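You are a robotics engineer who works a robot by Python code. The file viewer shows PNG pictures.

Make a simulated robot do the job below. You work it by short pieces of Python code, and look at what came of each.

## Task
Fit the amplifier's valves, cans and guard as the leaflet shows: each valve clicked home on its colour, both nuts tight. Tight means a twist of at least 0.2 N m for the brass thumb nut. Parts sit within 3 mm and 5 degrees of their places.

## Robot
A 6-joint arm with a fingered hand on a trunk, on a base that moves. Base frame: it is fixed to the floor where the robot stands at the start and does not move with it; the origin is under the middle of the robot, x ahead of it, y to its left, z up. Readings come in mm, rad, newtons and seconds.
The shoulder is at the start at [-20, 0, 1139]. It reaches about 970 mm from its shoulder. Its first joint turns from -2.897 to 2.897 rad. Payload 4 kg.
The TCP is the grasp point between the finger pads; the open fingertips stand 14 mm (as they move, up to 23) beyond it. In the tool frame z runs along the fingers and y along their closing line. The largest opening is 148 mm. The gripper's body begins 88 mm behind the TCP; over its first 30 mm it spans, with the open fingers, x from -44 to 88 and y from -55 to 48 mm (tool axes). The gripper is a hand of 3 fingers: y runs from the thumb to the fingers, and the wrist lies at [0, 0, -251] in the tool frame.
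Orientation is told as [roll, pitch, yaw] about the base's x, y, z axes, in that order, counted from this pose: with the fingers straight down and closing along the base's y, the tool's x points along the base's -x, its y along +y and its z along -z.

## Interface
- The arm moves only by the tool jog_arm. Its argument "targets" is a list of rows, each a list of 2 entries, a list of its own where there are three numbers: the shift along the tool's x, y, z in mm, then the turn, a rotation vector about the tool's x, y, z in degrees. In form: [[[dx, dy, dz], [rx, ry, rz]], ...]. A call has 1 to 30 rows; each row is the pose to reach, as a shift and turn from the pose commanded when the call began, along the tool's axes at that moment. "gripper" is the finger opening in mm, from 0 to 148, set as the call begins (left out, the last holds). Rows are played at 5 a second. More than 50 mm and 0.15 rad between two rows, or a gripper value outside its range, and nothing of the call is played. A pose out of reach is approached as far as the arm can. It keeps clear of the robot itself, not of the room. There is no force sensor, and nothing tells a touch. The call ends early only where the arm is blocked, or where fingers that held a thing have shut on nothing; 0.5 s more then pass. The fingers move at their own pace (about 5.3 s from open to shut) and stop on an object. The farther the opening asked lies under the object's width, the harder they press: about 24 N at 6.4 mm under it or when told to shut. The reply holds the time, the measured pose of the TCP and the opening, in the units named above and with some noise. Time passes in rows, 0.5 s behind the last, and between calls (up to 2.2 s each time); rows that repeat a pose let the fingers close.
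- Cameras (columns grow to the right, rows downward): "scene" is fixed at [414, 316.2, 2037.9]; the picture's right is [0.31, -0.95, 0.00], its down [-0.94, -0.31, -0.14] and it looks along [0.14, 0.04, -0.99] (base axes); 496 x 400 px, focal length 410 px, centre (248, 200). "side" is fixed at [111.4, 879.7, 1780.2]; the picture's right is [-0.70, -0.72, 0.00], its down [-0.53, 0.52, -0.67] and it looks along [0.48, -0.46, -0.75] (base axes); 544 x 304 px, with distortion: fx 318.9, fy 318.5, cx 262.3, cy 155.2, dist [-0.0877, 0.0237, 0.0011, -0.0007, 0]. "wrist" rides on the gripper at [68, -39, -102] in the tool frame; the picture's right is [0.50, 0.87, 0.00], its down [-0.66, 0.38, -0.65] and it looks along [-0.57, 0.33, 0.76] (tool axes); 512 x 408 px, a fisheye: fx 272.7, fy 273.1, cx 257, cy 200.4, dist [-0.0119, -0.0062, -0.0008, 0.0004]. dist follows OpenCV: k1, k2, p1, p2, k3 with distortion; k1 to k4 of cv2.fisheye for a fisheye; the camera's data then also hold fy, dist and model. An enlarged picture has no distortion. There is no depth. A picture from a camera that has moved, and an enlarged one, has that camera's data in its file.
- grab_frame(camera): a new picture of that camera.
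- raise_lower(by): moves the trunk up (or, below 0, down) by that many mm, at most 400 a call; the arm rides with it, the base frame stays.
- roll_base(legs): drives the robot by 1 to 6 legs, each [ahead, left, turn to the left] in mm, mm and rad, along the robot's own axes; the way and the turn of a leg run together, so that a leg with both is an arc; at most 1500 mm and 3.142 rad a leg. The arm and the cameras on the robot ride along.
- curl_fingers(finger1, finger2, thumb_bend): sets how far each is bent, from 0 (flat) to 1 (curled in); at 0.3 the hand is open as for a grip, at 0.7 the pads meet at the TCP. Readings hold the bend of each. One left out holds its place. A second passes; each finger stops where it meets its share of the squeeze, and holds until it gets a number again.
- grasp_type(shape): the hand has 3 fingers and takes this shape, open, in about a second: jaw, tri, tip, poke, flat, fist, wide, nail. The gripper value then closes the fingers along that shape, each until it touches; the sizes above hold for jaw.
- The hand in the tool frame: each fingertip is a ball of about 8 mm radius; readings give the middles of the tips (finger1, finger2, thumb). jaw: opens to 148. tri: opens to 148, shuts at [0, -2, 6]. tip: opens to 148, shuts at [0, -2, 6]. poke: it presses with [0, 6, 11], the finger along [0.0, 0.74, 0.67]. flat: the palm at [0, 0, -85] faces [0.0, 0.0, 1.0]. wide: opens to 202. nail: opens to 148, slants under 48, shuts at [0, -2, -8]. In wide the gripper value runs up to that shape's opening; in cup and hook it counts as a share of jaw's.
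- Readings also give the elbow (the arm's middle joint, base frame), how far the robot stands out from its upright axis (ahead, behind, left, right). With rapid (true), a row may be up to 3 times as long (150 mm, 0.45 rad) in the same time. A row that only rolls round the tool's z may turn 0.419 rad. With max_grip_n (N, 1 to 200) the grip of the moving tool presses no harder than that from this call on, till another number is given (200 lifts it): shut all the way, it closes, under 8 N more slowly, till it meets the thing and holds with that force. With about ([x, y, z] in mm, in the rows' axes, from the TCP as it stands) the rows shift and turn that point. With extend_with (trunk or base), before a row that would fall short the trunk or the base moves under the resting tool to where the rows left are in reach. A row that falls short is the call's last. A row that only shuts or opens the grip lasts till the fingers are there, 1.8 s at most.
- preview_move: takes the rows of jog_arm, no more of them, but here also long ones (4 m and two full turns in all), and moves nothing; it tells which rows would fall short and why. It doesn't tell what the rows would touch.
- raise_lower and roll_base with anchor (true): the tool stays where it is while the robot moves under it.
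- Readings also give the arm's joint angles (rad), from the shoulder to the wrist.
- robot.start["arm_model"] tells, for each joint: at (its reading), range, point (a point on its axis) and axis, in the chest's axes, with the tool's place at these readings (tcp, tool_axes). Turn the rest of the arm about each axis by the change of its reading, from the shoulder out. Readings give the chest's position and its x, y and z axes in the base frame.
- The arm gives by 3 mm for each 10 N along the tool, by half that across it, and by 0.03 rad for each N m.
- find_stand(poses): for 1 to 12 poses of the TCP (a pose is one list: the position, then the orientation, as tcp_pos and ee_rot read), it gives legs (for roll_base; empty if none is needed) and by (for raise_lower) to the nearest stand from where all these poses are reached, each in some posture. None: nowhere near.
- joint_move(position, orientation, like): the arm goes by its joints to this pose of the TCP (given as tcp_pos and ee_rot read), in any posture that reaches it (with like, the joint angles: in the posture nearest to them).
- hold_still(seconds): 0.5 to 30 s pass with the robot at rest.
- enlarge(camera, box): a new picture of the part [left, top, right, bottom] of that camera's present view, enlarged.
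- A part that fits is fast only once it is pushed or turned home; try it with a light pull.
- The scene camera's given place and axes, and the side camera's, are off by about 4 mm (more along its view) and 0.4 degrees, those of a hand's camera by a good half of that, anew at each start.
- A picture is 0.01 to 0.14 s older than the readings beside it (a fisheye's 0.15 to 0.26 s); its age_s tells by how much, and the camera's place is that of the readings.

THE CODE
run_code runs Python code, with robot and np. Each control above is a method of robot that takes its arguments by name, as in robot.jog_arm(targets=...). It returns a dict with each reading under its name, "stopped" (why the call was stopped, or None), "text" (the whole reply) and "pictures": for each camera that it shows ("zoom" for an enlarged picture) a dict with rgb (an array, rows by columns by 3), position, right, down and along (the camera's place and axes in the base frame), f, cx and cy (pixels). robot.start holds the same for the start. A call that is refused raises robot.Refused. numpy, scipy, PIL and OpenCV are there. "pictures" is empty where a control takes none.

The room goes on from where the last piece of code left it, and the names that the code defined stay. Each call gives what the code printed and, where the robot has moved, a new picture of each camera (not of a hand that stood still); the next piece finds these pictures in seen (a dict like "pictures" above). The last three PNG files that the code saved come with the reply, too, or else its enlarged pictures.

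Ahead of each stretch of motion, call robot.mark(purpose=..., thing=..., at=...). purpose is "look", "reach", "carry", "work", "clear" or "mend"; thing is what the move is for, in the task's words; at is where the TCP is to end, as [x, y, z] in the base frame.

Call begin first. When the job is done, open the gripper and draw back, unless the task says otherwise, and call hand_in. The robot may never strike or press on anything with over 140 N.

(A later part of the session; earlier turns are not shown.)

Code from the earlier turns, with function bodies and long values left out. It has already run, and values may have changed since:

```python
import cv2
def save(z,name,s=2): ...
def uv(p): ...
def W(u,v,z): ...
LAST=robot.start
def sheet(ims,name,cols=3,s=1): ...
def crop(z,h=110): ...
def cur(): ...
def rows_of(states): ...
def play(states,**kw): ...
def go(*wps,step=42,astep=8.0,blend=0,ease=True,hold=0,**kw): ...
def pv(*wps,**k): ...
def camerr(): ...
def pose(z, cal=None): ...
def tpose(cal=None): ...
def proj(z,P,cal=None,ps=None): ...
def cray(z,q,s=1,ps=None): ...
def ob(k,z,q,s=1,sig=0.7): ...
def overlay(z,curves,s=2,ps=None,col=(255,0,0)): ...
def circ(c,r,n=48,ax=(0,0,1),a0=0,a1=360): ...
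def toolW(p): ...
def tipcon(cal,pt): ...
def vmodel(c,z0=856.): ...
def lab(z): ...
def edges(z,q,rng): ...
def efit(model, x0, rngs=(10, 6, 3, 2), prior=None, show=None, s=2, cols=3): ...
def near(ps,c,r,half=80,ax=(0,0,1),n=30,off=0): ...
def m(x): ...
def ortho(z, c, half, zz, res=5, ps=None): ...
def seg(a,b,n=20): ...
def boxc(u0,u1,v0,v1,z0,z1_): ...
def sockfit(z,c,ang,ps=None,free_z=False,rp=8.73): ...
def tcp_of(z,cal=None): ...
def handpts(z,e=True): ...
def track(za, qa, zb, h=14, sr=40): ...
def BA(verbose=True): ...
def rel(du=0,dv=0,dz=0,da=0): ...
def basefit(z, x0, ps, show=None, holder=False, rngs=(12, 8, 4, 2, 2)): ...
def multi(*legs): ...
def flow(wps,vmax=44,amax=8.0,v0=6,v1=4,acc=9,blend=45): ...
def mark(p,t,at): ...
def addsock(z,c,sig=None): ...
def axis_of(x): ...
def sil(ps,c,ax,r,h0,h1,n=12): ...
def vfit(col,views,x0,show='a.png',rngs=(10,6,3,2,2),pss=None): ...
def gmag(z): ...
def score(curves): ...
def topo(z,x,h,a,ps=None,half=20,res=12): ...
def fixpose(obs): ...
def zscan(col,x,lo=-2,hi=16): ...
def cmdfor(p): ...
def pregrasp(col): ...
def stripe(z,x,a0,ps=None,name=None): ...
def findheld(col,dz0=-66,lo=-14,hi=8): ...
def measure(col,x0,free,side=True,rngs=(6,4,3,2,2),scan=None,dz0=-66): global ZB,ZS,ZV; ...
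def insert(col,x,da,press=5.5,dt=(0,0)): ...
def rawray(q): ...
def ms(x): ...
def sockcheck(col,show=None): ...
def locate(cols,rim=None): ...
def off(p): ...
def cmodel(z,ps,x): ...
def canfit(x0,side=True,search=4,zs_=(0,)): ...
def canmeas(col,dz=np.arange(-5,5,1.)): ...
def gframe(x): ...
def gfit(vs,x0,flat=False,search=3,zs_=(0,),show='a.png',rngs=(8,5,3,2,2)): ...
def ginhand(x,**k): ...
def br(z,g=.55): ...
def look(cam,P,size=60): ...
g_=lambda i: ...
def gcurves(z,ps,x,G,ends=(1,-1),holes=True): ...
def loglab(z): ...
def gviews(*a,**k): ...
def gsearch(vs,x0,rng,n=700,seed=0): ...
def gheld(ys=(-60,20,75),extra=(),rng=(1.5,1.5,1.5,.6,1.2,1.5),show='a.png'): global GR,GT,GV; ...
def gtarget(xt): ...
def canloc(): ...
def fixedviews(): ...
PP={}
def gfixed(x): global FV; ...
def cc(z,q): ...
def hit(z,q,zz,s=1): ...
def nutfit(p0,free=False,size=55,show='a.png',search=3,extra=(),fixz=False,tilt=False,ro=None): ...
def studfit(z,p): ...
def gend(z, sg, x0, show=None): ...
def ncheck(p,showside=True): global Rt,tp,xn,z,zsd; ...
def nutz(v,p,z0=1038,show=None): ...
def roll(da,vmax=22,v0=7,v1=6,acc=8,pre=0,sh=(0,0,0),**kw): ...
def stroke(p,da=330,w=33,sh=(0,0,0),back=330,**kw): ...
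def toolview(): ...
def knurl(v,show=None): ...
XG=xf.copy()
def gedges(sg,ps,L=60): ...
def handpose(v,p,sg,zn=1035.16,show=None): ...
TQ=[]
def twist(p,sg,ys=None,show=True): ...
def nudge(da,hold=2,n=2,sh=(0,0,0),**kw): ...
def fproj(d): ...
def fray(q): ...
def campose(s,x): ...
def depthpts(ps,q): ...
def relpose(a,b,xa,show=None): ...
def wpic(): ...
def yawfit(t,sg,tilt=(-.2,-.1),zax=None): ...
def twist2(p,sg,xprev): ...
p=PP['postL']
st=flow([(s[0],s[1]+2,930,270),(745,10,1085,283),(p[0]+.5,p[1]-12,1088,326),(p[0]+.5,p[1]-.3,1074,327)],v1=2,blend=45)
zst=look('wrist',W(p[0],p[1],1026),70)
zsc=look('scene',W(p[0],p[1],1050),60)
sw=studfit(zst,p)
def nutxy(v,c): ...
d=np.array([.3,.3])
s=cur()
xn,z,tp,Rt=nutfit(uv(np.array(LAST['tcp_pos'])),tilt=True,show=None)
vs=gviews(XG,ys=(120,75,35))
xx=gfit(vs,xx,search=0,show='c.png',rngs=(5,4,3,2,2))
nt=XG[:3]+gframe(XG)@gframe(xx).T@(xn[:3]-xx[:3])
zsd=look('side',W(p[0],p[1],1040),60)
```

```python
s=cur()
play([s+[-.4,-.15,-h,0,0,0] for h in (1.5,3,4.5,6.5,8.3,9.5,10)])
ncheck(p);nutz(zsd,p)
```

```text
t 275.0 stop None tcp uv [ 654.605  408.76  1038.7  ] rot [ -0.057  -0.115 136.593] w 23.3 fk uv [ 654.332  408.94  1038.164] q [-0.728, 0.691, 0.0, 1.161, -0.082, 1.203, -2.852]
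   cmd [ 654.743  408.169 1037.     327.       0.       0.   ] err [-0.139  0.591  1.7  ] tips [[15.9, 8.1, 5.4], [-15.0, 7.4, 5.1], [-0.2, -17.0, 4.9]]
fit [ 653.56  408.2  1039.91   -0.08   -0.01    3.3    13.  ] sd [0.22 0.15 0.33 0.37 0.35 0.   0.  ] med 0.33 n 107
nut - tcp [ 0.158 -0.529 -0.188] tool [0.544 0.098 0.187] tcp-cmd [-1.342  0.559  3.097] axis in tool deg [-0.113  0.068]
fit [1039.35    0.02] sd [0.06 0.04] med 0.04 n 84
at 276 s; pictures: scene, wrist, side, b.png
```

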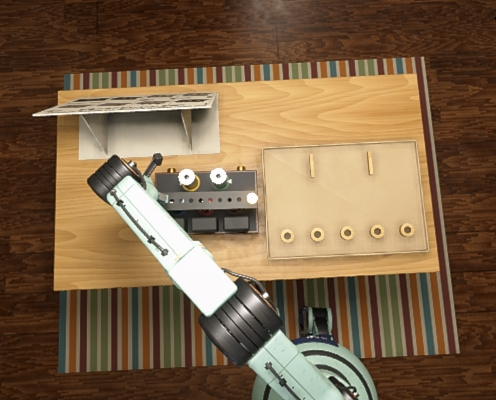

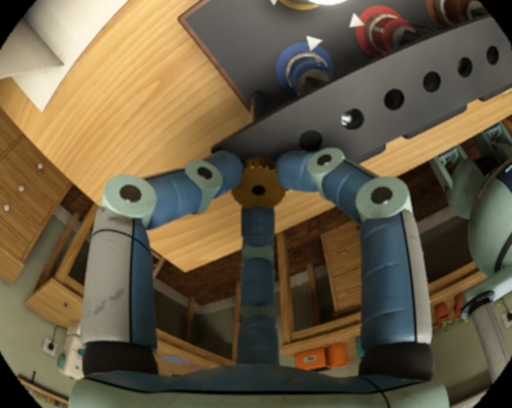

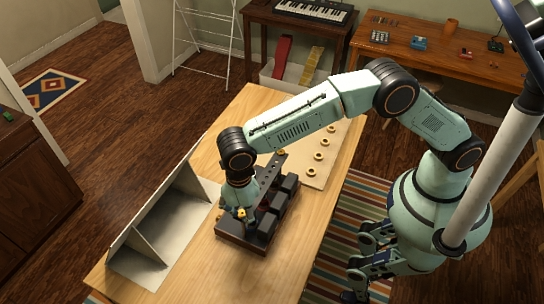

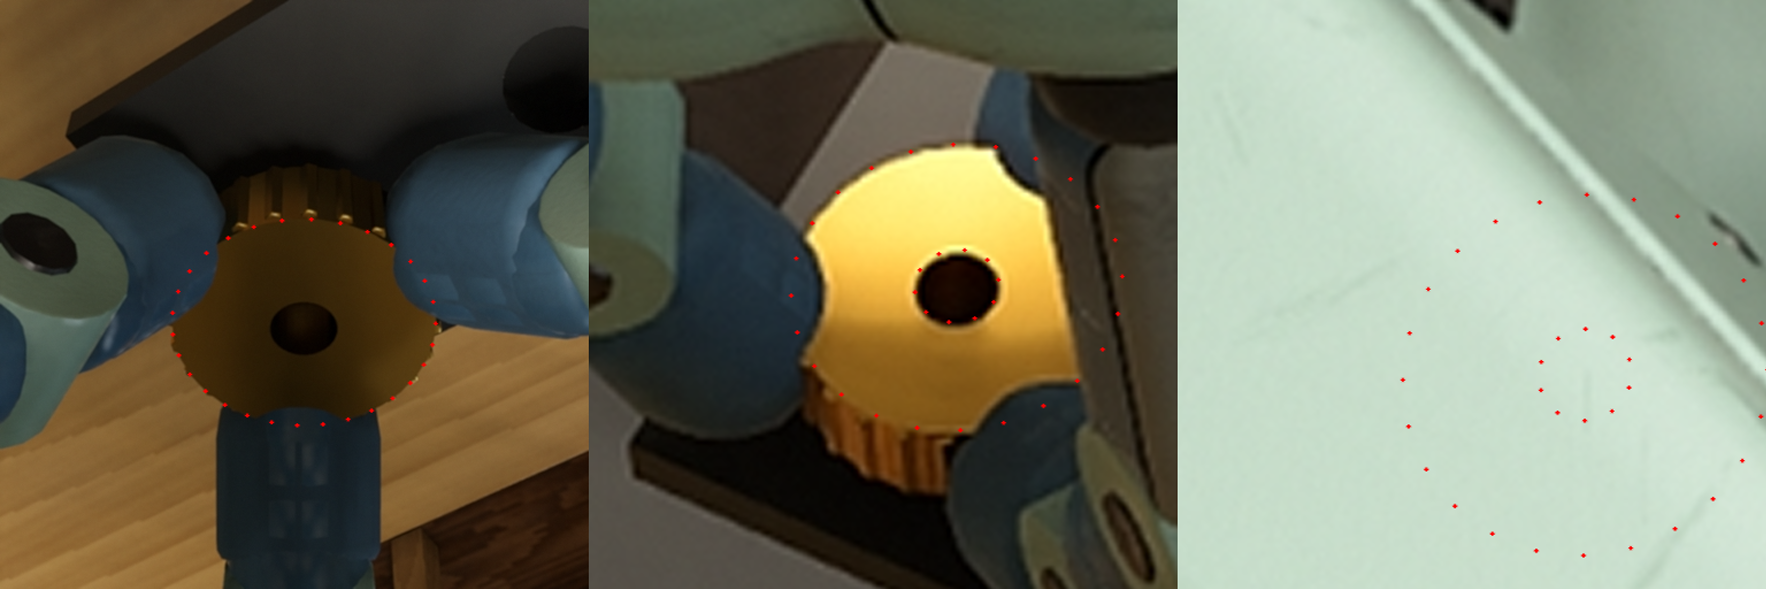

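```python
mark('work','brass thumb nut',(p[0],p[1],1035))
roll(-330,vmax=18,sh=(0,0,-.7))
z1=nutz(look('side',W(p[0],p[1],1036),60),p)[0]
if z1<1038.8:
    roll(330,vmax=23,pre=1,gripper=33,sh=(0,0,.7))
    xn,z,tp,Rt=nutfit(np.r_[p[:2],z1],show=None)
    roll(-330,vmax=20,pre=1,gripper=0)
    ncheck(p);nutz(zsd,p)
```

```text
t 280.3 stop None tcp uv [ 654.773  409.231 1037.2  ] rot [ -0.057   0.057 166.845] w 23.4 fk uv [ 654.306  409.509 1038.258] q [-0.73, 0.691, 0.0, 1.161, -0.086, 1.201, 2.904]
   cmd [ 654.743  408.169 1036.3     -3.       0.       0.   ] err [0.03  1.062 0.9  ] tips [[14.7, 9.8, 4.9], [-15.0, 7.4, 5.1], [-0.2, -17.0, 4.9]]
fit [1038.44   -0.02] sd [0.07 0.04] med 0.03 n 86
t 285.3 stop None tcp uv [ 654.491  409.332 1037.1  ] rot [  0.      0.115 136.88 ] w 34.8 fk uv [ 654.505  409.356 1037.772] q [-0.73, 0.695, 0.0, 1.155, -0.086, 1.208, -2.855]
   cmd [ 654.743  408.169 1037.     327.       0.       0.   ] err [-0.253  1.163  0.1  ] tips [[21.4, 12.5, 4.9], [-20.8, 11.6, 5.6], [-0.2, -24.4, 4.9]]
fit [ 653.95  408.9  1037.99   -0.      0.      3.3    13.  ] sd [0.11 0.07 0.16 0.01 0.   0.   0.  ] med 0.28 n 132
nut - tcp [ 0.512 -0.214 -0.011] tool [ 0.425 -0.357  0.011] tcp-cmd [-1.303  0.94   1.001] axis in tool deg [0.065 0.114]
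t 290.5 stop None tcp uv [ 654.04   408.963 1035.5  ] rot [ -0.401   0.172 166.616] w 23.1 fk uv [ 653.912  409.672 1035.968] q [-0.73, 0.691, 0.0, 1.168, -0.086, 1.192, 2.908]
   cmd [ 654.743  408.169 1037.      -3.       0.       0.   ] err [-0.704  0.794 -1.5  ] tips [[14.8, 9.5, 5.1], [-15.2, 8.9, 4.7], [0.6, -17.3, 5.1]]
fit [ 654.53  408.89 1037.97   -0.53    0.01    3.3    13.  ] sd [0.35 0.03 0.43 0.46 0.33 0.   0.  ] med 0.25 n 106
nut - tcp [ 0.586 -0.478  0.604] tool [ 0.754  0.078 -0.602] tcp-cmd [-0.804  1.196  0.366] axis in tool deg [-0.302  0.055]
fit [1037.52   -0.04] sd [0.06 0.04] med 0.05 n 85
at 291 s; pictures: scene, wrist, side, b.png
```

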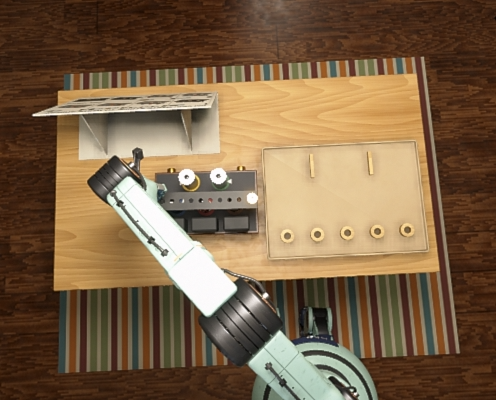

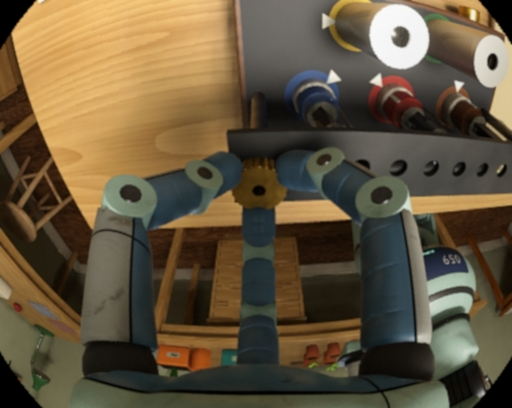

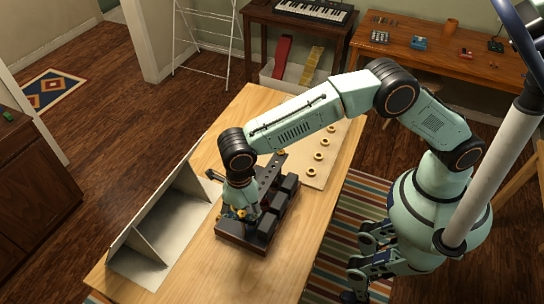

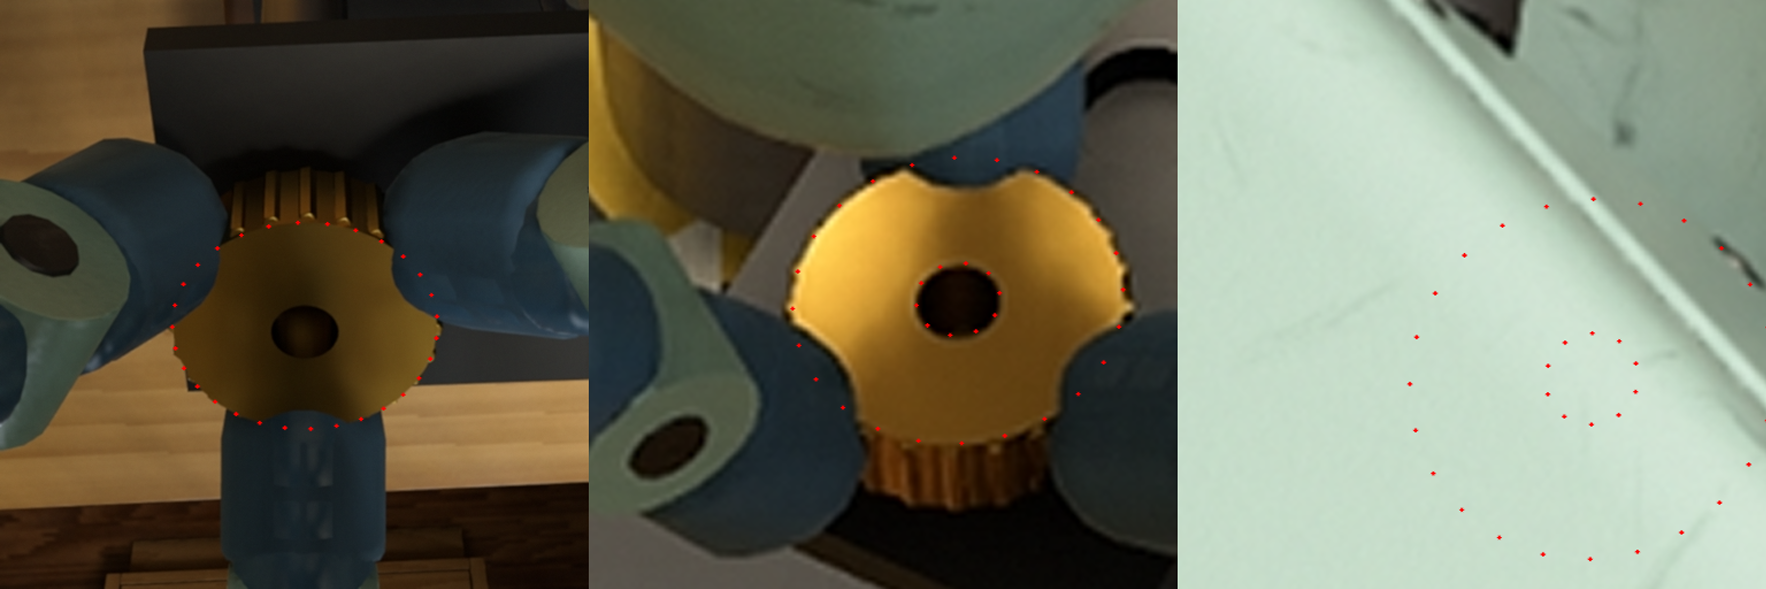

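```python
for i in range(2):
    roll(330,vmax=23,pre=1,gripper=33,sh=(0,0,-1))
    xn,z,tp,Rt=nutfit(np.r_[p[:2],1037.5-i],show=None)
    roll(-330,vmax=20,pre=1,gripper=0)
    ncheck(p);zz=nutz(zsd,p)[0]
    if abs(zz-(1036.6-.92*i))>.3: break
```

```text
t 298.3 stop None tcp uv [ 654.235  409.211 1035.3  ] rot [  0.115  -0.229 137.052] w 32.4 fk uv [ 654.649  410.136 1036.441] q [-0.728, 0.693, 0.0, 1.162, -0.08, 1.197, -2.862]
   cmd [ 654.743  408.169 1036.     327.       0.       0.   ] err [-0.508  1.042 -0.7  ] tips [[20.7, 11.6, 5.6], [-21.1, 12.9, 6.2], [0.0, -24.2, 5.8]]
fit [ 654.38  408.9  1036.28   -0.      0.      3.3    13.  ] sd [0.11 0.07 0.17 0.01 0.01 0.   0.  ] med 0.42 n 131
nut - tcp [ 0.165 -0.372  0.049] tool [ 0.406  0.025 -0.05 ] tcp-cmd [-0.524  1.106  0.232] axis in tool deg [-0.148 -0.065]
t 304.1 stop None tcp uv [ 655.499  407.697 1036.5  ] rot [  0.229   0.057 166.845] w 19.3 fk uv [ 655.009  410.065 1035.946] q [-0.73, 0.698, 0.0, 1.154, -0.086, 1.206, 2.906]
   cmd [ 654.743  408.169 1036.      -3.       0.       0.   ] err [ 0.755 -0.472  0.5  ] tips [[16.5, 8.2, 5.6], [-14.7, 9.3, 4.6], [0.1, -17.0, 5.9]]
fit [ 654.42  409.32 1037.13   -0.6    -0.06    3.3    13.  ] sd [0.27 0.03 0.34 0.38 0.34 0.   0.  ] med 0.24 n 109
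nut - tcp [ 0.156 -0.794  0.56 ] tool [ 0.562  0.584 -0.557] tcp-cmd [-0.479  1.944  0.569] axis in tool deg [-0.404  0.595]
fit [1036.58   -0.02] sd [0.07 0.04] med 0.08 n 86
t 310.0 stop None tcp uv [ 655.31   407.764 1037.   ] rot [  0.115  -0.229 136.822] w 32.3 fk uv [ 654.978  410.221 1036.866] q [-0.728, 0.693, 0.0, 1.161, -0.08, 1.197, -2.859]
   cmd [ 654.743  408.169 1035.     327.       0.       0.   ] err [ 0.567 -0.405  2.   ] tips [[22.1, 12.2, 5.8], [-21.1, 12.3, 6.1], [-0.6, -25.1, 5.6]]
fit [ 655.25  409.48 1034.48   -0.      0.      3.3    13.  ] sd [0.1  0.07 0.16 0.01 0.01 0.   0.  ] med 0.3 n 132
nut - tcp [ 0.13  -0.745 -0.929] tool [0.725 0.227 0.926] tcp-cmd [0.374 2.056 0.407] axis in tool deg [-0.159 -0.12 ]
t 315.0 stop None tcp uv [ 653.516  409.575 1034.9  ] rot [  0.     -0.286 166.731] w 20.3 fk uv [ 654.235  409.906 1034.809] q [-0.728, 0.696, 0.0, 1.161, -0.08, 1.199, 2.904]
   cmd [ 654.743  408.169 1035.      -3.       0.       0.   ] err [-1.228  1.406 -0.1  ] tips [[16.1, 8.9, 5.0], [-15.2, 8.8, 6.1], [-1.0, -17.1, 5.2]]
fit [ 654.06  408.56 1036.97   -0.58   -0.16    3.3    13.  ] sd [0.3  0.03 0.37 0.41 0.34 0.   0.  ] med 0.21 n 105
nut - tcp [ 0.541 -0.831  0.479] tool [ 0.905  0.402 -0.481] tcp-cmd [-1.226  1.227  1.487] axis in tool deg [-0.567  0.436]
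fit [1035.69   -0.03] sd [0.07 0.04] med 0.03 n 85
at 316 s; pictures: scene, wrist, side, b.png
```

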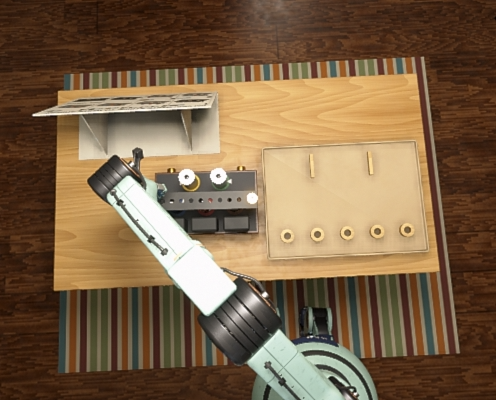

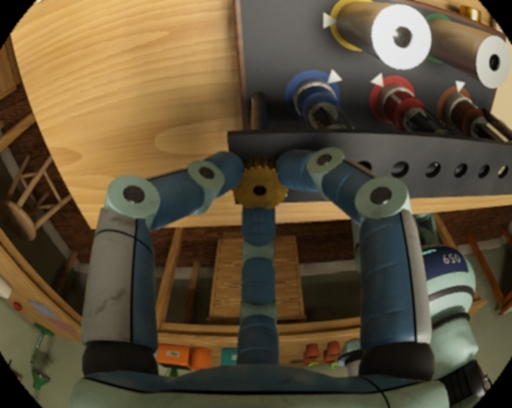

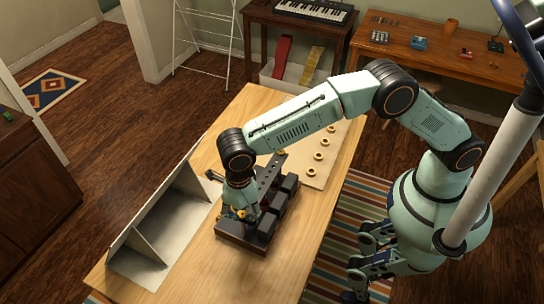

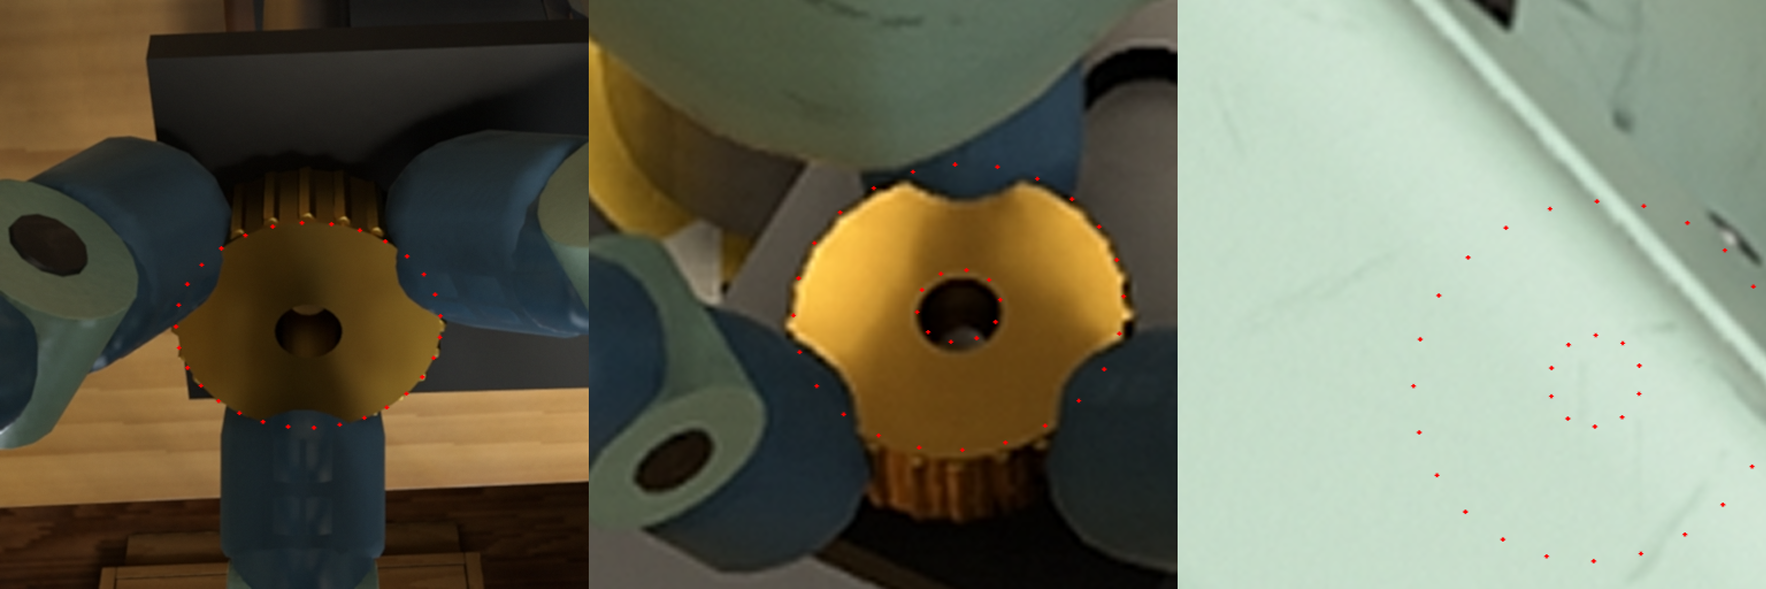

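```python
roll(270,vmax=23,pre=1,gripper=33,sh=(.15,-.4,-.5))
xn,z,tp,Rt=nutfit(np.r_[p[:2],1035.7],show=None)
TV=[];toolview();knurl(TV[-1][1])
s=cur();A=np.cumsum([7,15,20,20,20,20,18,14,10,7,5,3,1,0])
play([s]+[s+[0,0,0,-a,0,0] for a in A],gripper=0,max_grip_n=200)
toolview();knurl(TV[-1][1]);TQ.append((LAST['time'],cur(),None,None,None,wpic()))
nutz(look('side',W(p[0],p[1],1036),60),p,1036)
```

```text
t 322.9 stop None tcp uv [ 655.372  409.123 1035.   ] rot [ 0.     0.172 76.547] w 34.0 fk uv [ 655.421  409.426 1035.609] q [-0.728, 0.696, 0.0, 1.159, -0.084, 1.199, -1.806]
   cmd [ 654.893  407.769 1034.5    267.       0.       0.   ] err [0.478 1.354 0.5  ] tips [[20.0, 12.8, 5.9], [-21.8, 11.7, 6.5], [0.6, -23.7, 6.3]]
fit [ 655.84  410.02 1035.37    0.      0.      3.3    13.  ] sd [0.02 0.12 0.16 0.01 0.01 0.   0.  ] med 0.28 n 131
nut - tcp [-0.441  0.207 -0.855] tool [0.066 0.482 0.856] tcp-cmd [1.391 2.039 1.723] axis in tool deg [0.099 0.06 ]
ca 267.0 yaw lag -0.15 cam lag [-0.05  0.1  -0.1 ]
knurl phase world 12.07 in hand 0.34 nut in tool [-0.91  1.06  0.71]
t 327.0 stop None tcp uv [ 654.873  408.027 1033.1  ] rot [ -0.057  -0.172 -83.365] w 21.6 fk uv [ 654.813  408.808 1033.943] q [-0.728, 0.696, 0.0, 1.164, -0.086, 1.196, 0.988]
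   cmd [ 654.893  407.769 1034.5    107.       0.       0.   ] err [-0.02   0.258 -1.4  ] tips [[15.2, 9.0, 5.1], [-14.9, 9.3, 5.5], [0.1, -17.4, 4.4]]
ca 107.0 yaw lag -0.07 cam lag [-0.06 -0.05 -0.11]
knurl phase world 3.51 in hand 1.78 nut in tool [-0.85  0.99 -0.97]
fit [1035.19   -0.01] sd [0.07 0.04] med 0.02 n 86
at 327 s; pictures: scene, wrist, side, a.png
```

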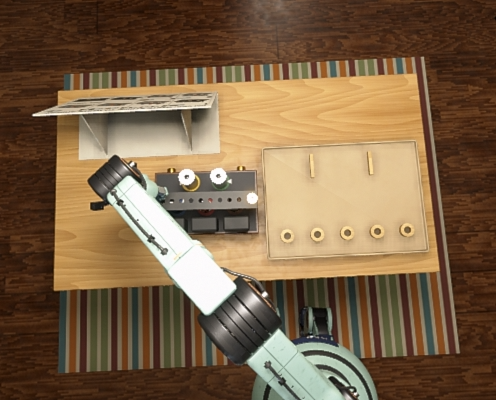

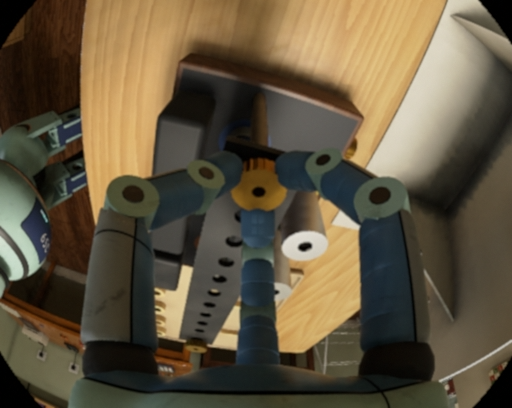

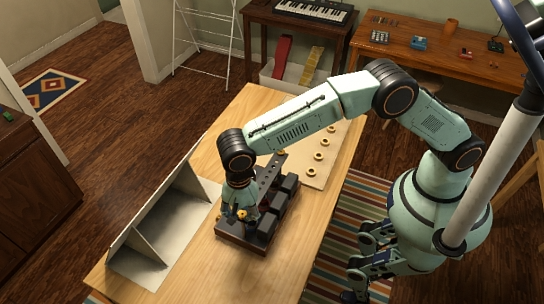

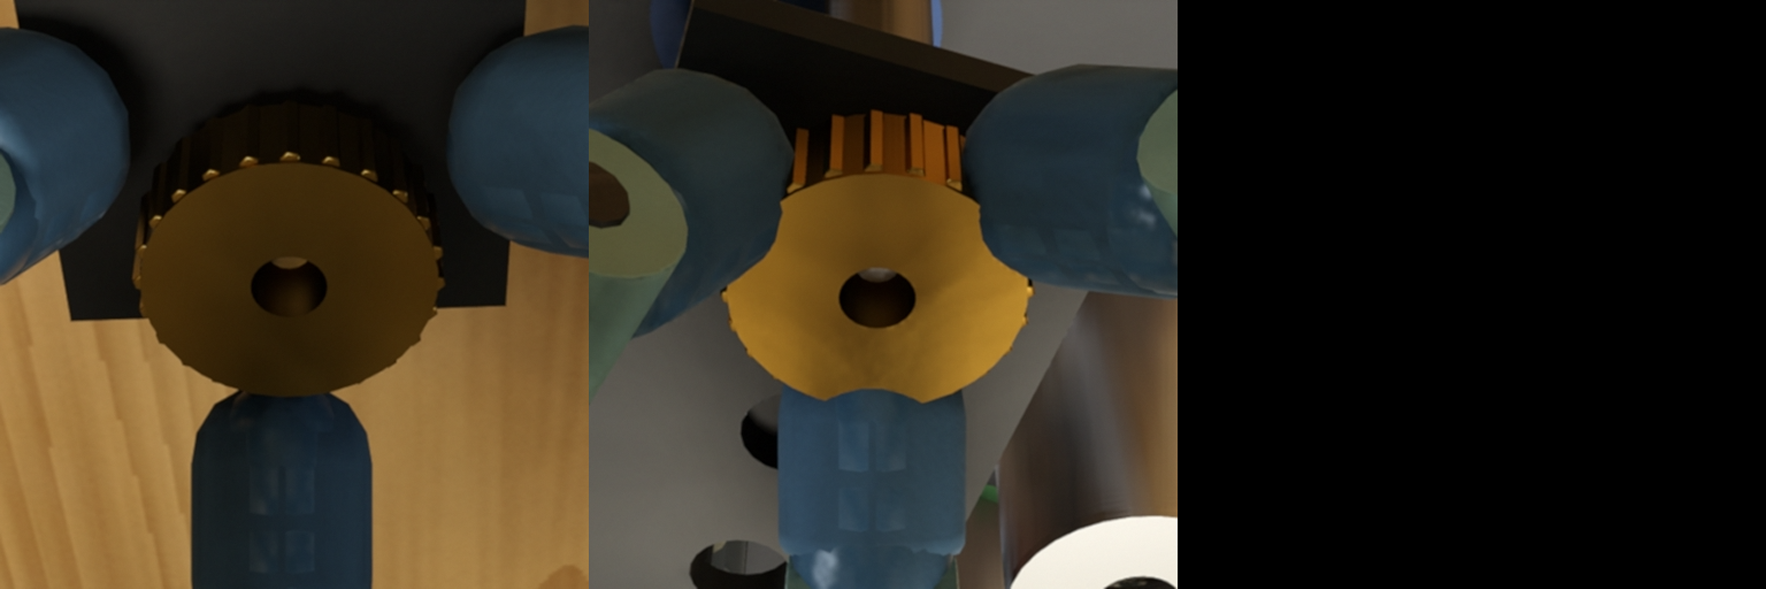

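```python
XP=np.array([0,.5,0,0,0,0.])
s=cur();A=np.cumsum([6,10,10,8,5,3,0,0])
play([s+[0,0,0,-a,0,0] for a in A]);XP=twist2(p,1,XP)
```

```text
t 328.8 stop None tcp uv [ 654.49   407.846 1033.1  ] rot [  -0.057   -0.172 -124.905] w 21.5 fk uv [ 654.411  409.011 1033.995] q [-0.728, 0.696, 0.0, 1.164, -0.084, 1.196, 1.714]
   cmd [ 654.893  407.769 1034.5     65.       0.       0.   ] err [-0.404  0.077 -1.4  ] tips [[16.5, 7.7, 4.1], [-13.5, 9.9, 5.1], [0.1, -17.4, 4.4]]
ca 65.0 pose err [-3.204  0.269 -0.382 -0.127 -1.111  0.985] sd [0.303 0.181 0.157 0.046 0.038 0.108] inl [(0, 41), (0, 3), (4, 13)]
ca 65.0 yaw lag 0.4 cam lag [-0.06  0.09  0.33]
knurl phase world 0.51 in hand 10.34 nut in tool [-0.38  1.06 -0.85]
at 329 s; pictures: scene, wrist, side, b.png, a.png
```

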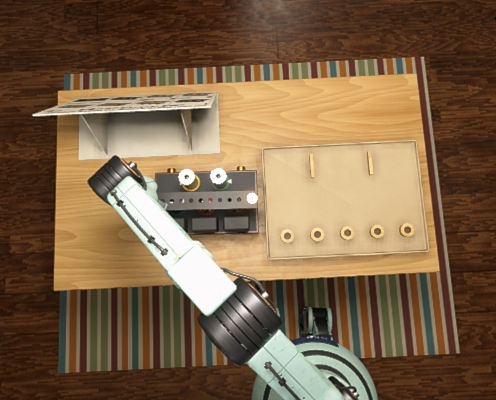

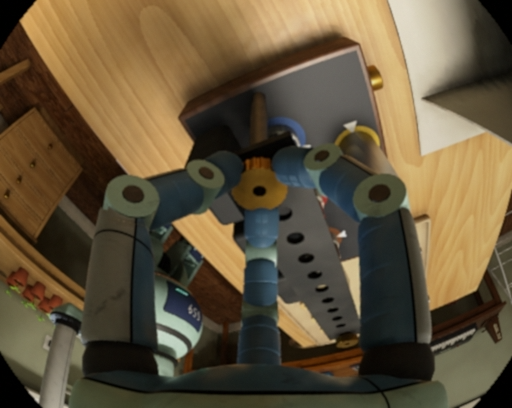

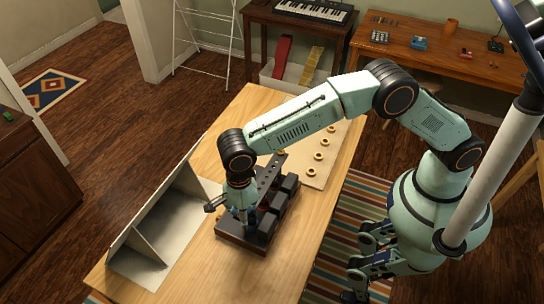

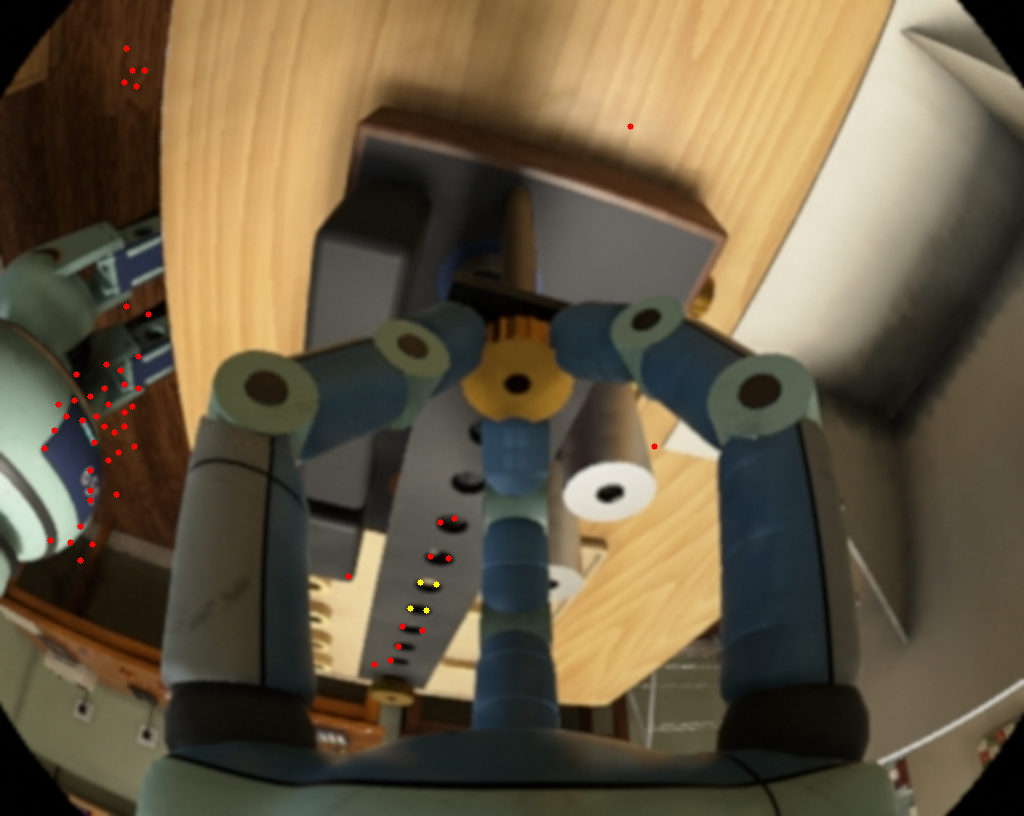

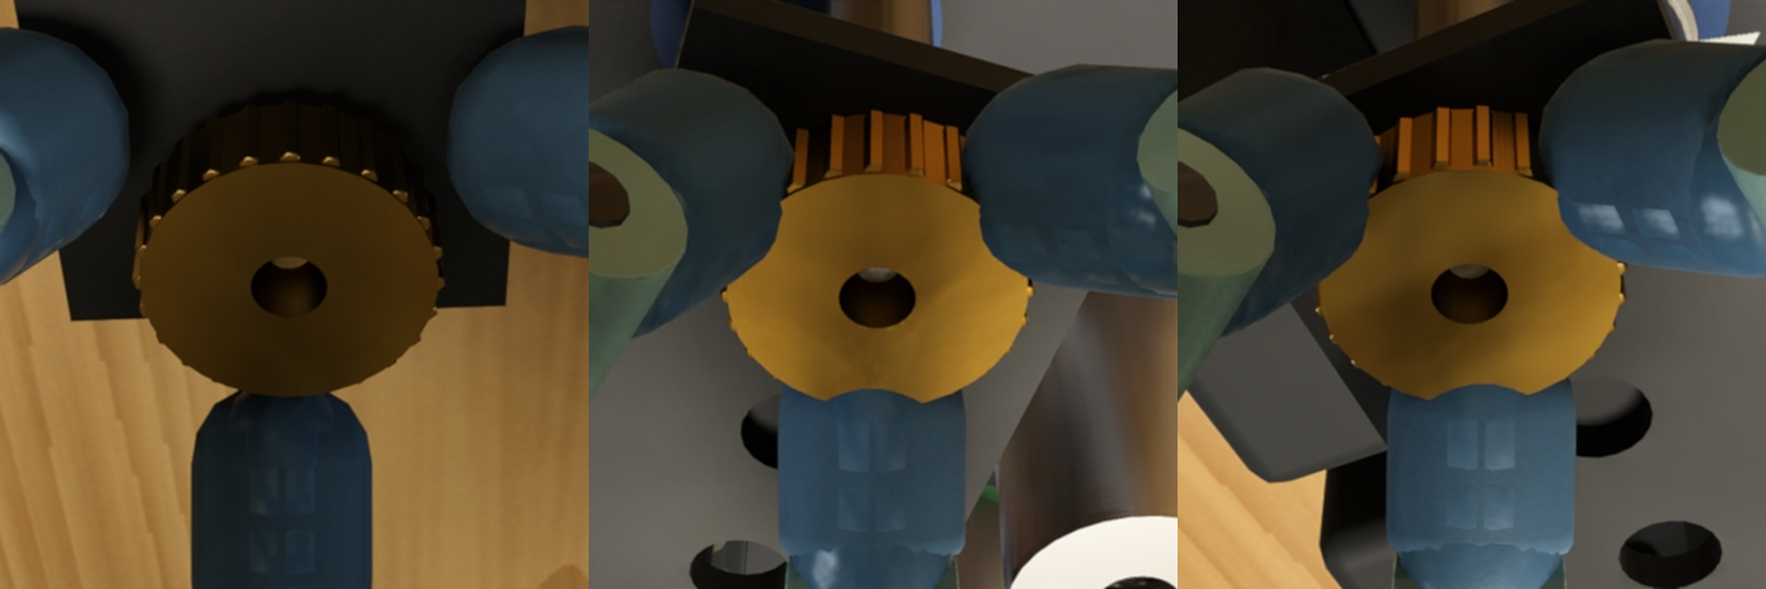

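```python
XP=np.array([0,.5,0,0,0,0.45])
nudge(-7);XP=twist2(p,1,XP)
```

```text
t 329.7 stop None tcp uv [ 654.591  408.128 1033.3  ] rot [   0.       0.115 -131.895] w 21.5 fk uv [ 654.118  409.676 1034.253] q [-0.73, 0.693, 0.0, 1.169, -0.087, 1.19, 1.838]
   cmd [ 654.893  407.769 1034.5     58.       0.       0.   ] err [-0.303  0.359 -1.2  ] tips [[16.4, 7.6, 4.6], [-13.5, 9.9, 5.1], [0.1, -17.4, 4.4]]
ca 58.0 pose err [-0.005  0.951  0.26   0.018  0.106  0.8  ] sd [0.074 0.15  0.136 0.015 0.011 0.017] inl [(23, 74), (4, 11), (10, 15)]
ca 58.0 yaw lag 0.41 cam lag [-0.06 -0.21  0.41]
knurl phase world 8.34 in hand 10.09 nut in tool [-0.59  1.15 -0.72]
at 330 s; pictures: scene, wrist, side, b.png, a.png
```

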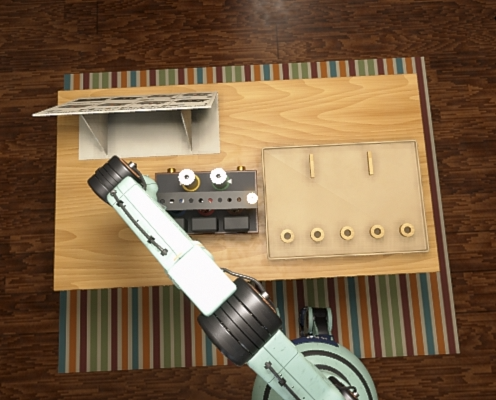

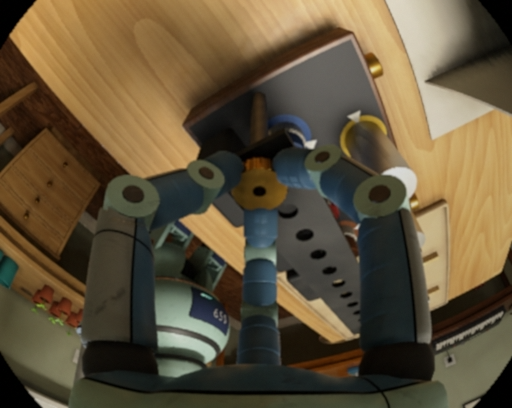

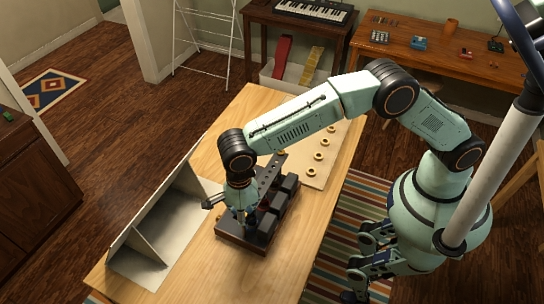

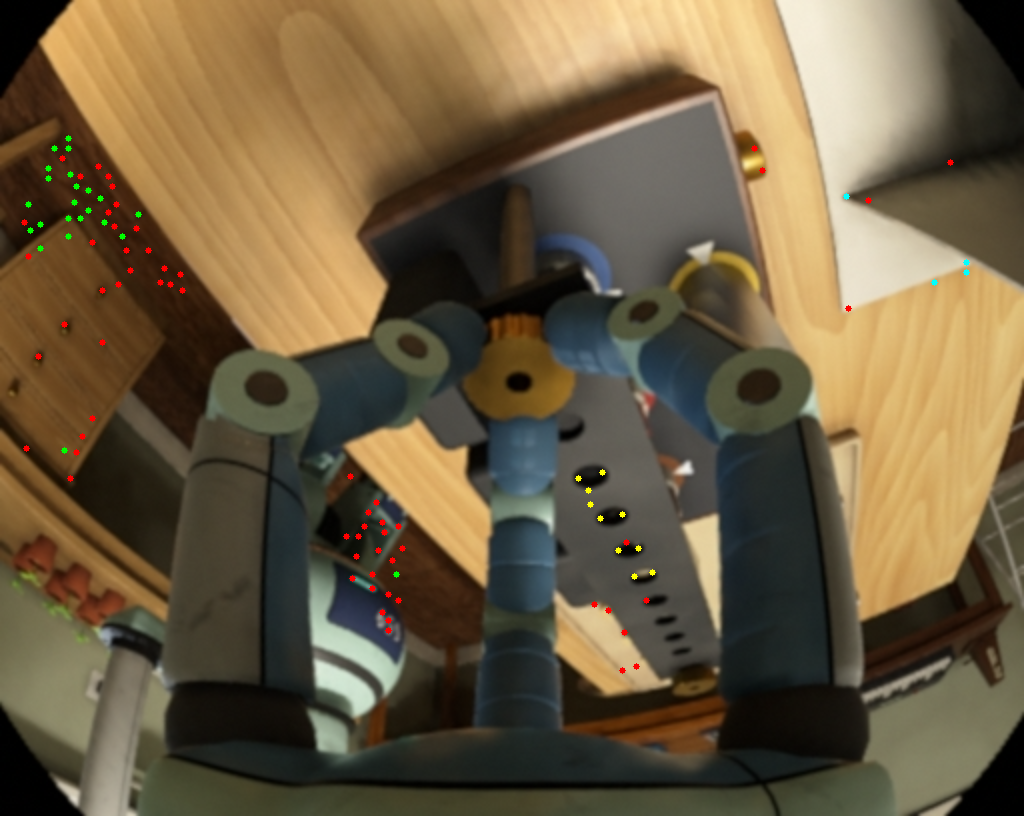

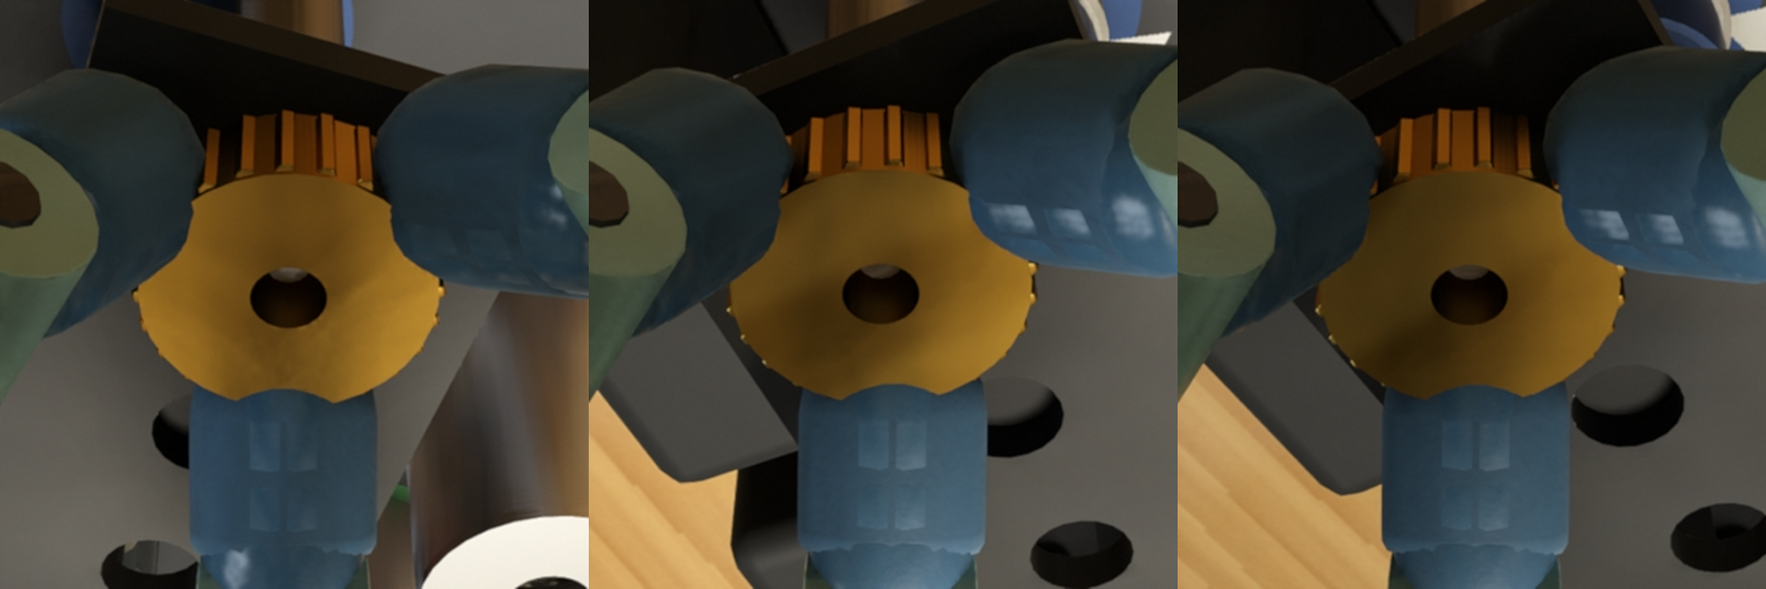

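```python
def twist3(p,sg,xprev):
    s=cur();TQ.append((LAST['time'],s,None,None,None,wpic()))
    x_=relpose(TQ[-2],TQ[-1],xprev);toolview();knurl(TV[-1][1]);return x_
nudge(-7);XP=twist3(p,1,XP)
```

```text
t 330.6 stop None tcp uv [ 654.685  408.094 1033.1  ] rot [   0.172    0.    -138.656] w 21.6 fk uv [ 654.495  408.878 1033.201] q [-0.728, 0.695, 0.0, 1.168, -0.086, 1.192, 1.955]
   cmd [ 654.893  407.769 1034.5     51.       0.       0.   ] err [-0.208  0.325 -1.4  ] tips [[16.4, 7.6, 4.6], [-14.5, 9.5, 5.5], [0.1, -17.4, 4.4]]
ca 51.0 pose err [-0.186  1.013  0.156 -0.04  -0.217  0.946] sd [0.085 0.182 0.131 0.021 0.011 0.015] inl [(22, 63), (6, 11), (5, 11)]
ca 51.0 yaw lag 0.64 cam lag [-0.08 -0.12  0.62]
knurl phase world 2.26 in hand 10.8 nut in tool [-0.56  1.08 -0.72]
at 331 s; pictures: scene, wrist, side, a.png
```

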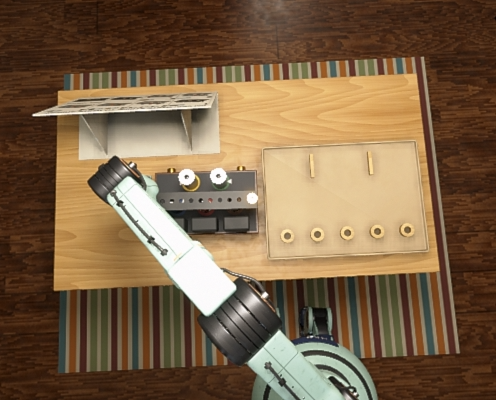

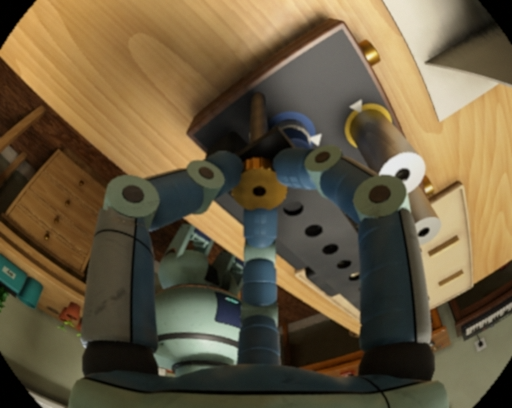

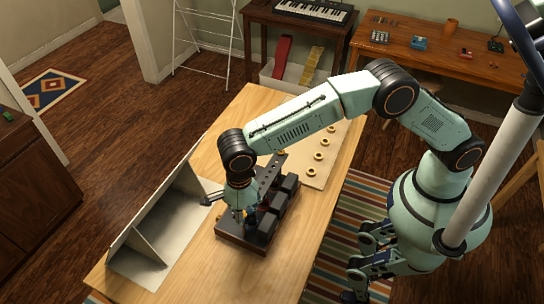

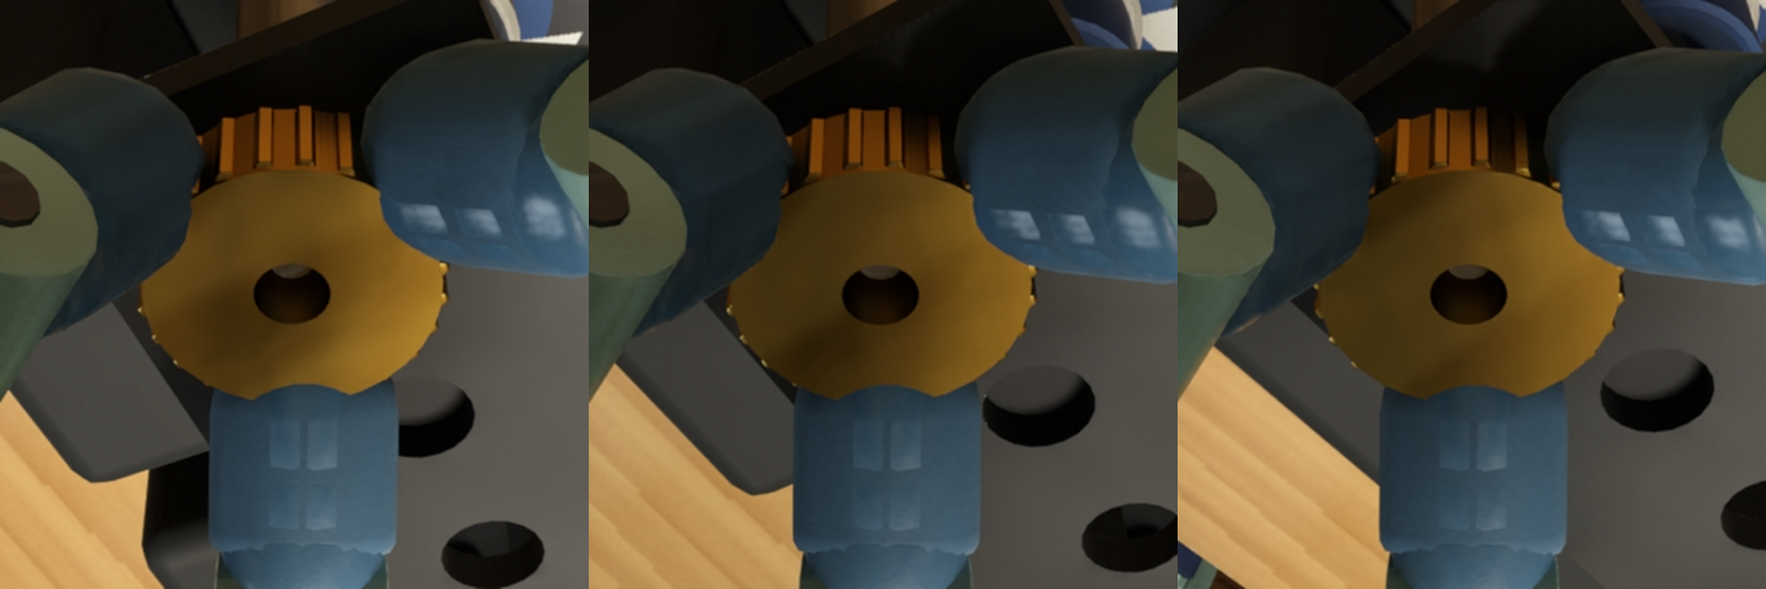

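```python
mark('clear','brass thumb nut',(560,330,1180))
X0=XP.copy();play([cur()],gripper=42);XP=twist3(p,1,XP);print('spring-back',X0[5]-XP[5],'Nm',np.radians(X0[5]-XP[5])/.03)
nutz(look('side',W(p[0],p[1],1036),60),p,1036)
```

```text
t 331.8 stop None tcp uv [ 654.57  407.18 1034.5 ] rot [   0.057    0.172 -139.171] w 42.5 fk uv [ 655.227  408.457 1034.662] q [-0.728, 0.695, 0.0, 1.164, -0.087, 1.196, 1.96]
   cmd [ 654.893  407.769 1034.5     51.       0.       0.   ] err [-0.324 -0.59   0.   ] tips [[26.5, 15.5, 6.1], [-25.5, 15.3, 6.3], [0.3, -29.2, 5.7]]
ca 51.0 pose err [ 1.09   0.139  1.308 -0.096 -0.247  0.41 ] sd [0.058 0.108 0.099 0.011 0.007 0.009] inl [(54, 90), (13, 16), (6, 9)]
ca 51.0 yaw lag 0.13 cam lag [-0.14 -0.16  0.19]
knurl phase world 2.02 in hand 10.99 nut in tool [-1.23 -0.35  0.12]
spring-back 0.5363521399405329 Nm 0.31203702640265607
fit [1035.29   -0.02] sd [0.08 0.05] med 0.51 n 72
at 332 s; pictures: scene, wrist, side, a.png
```

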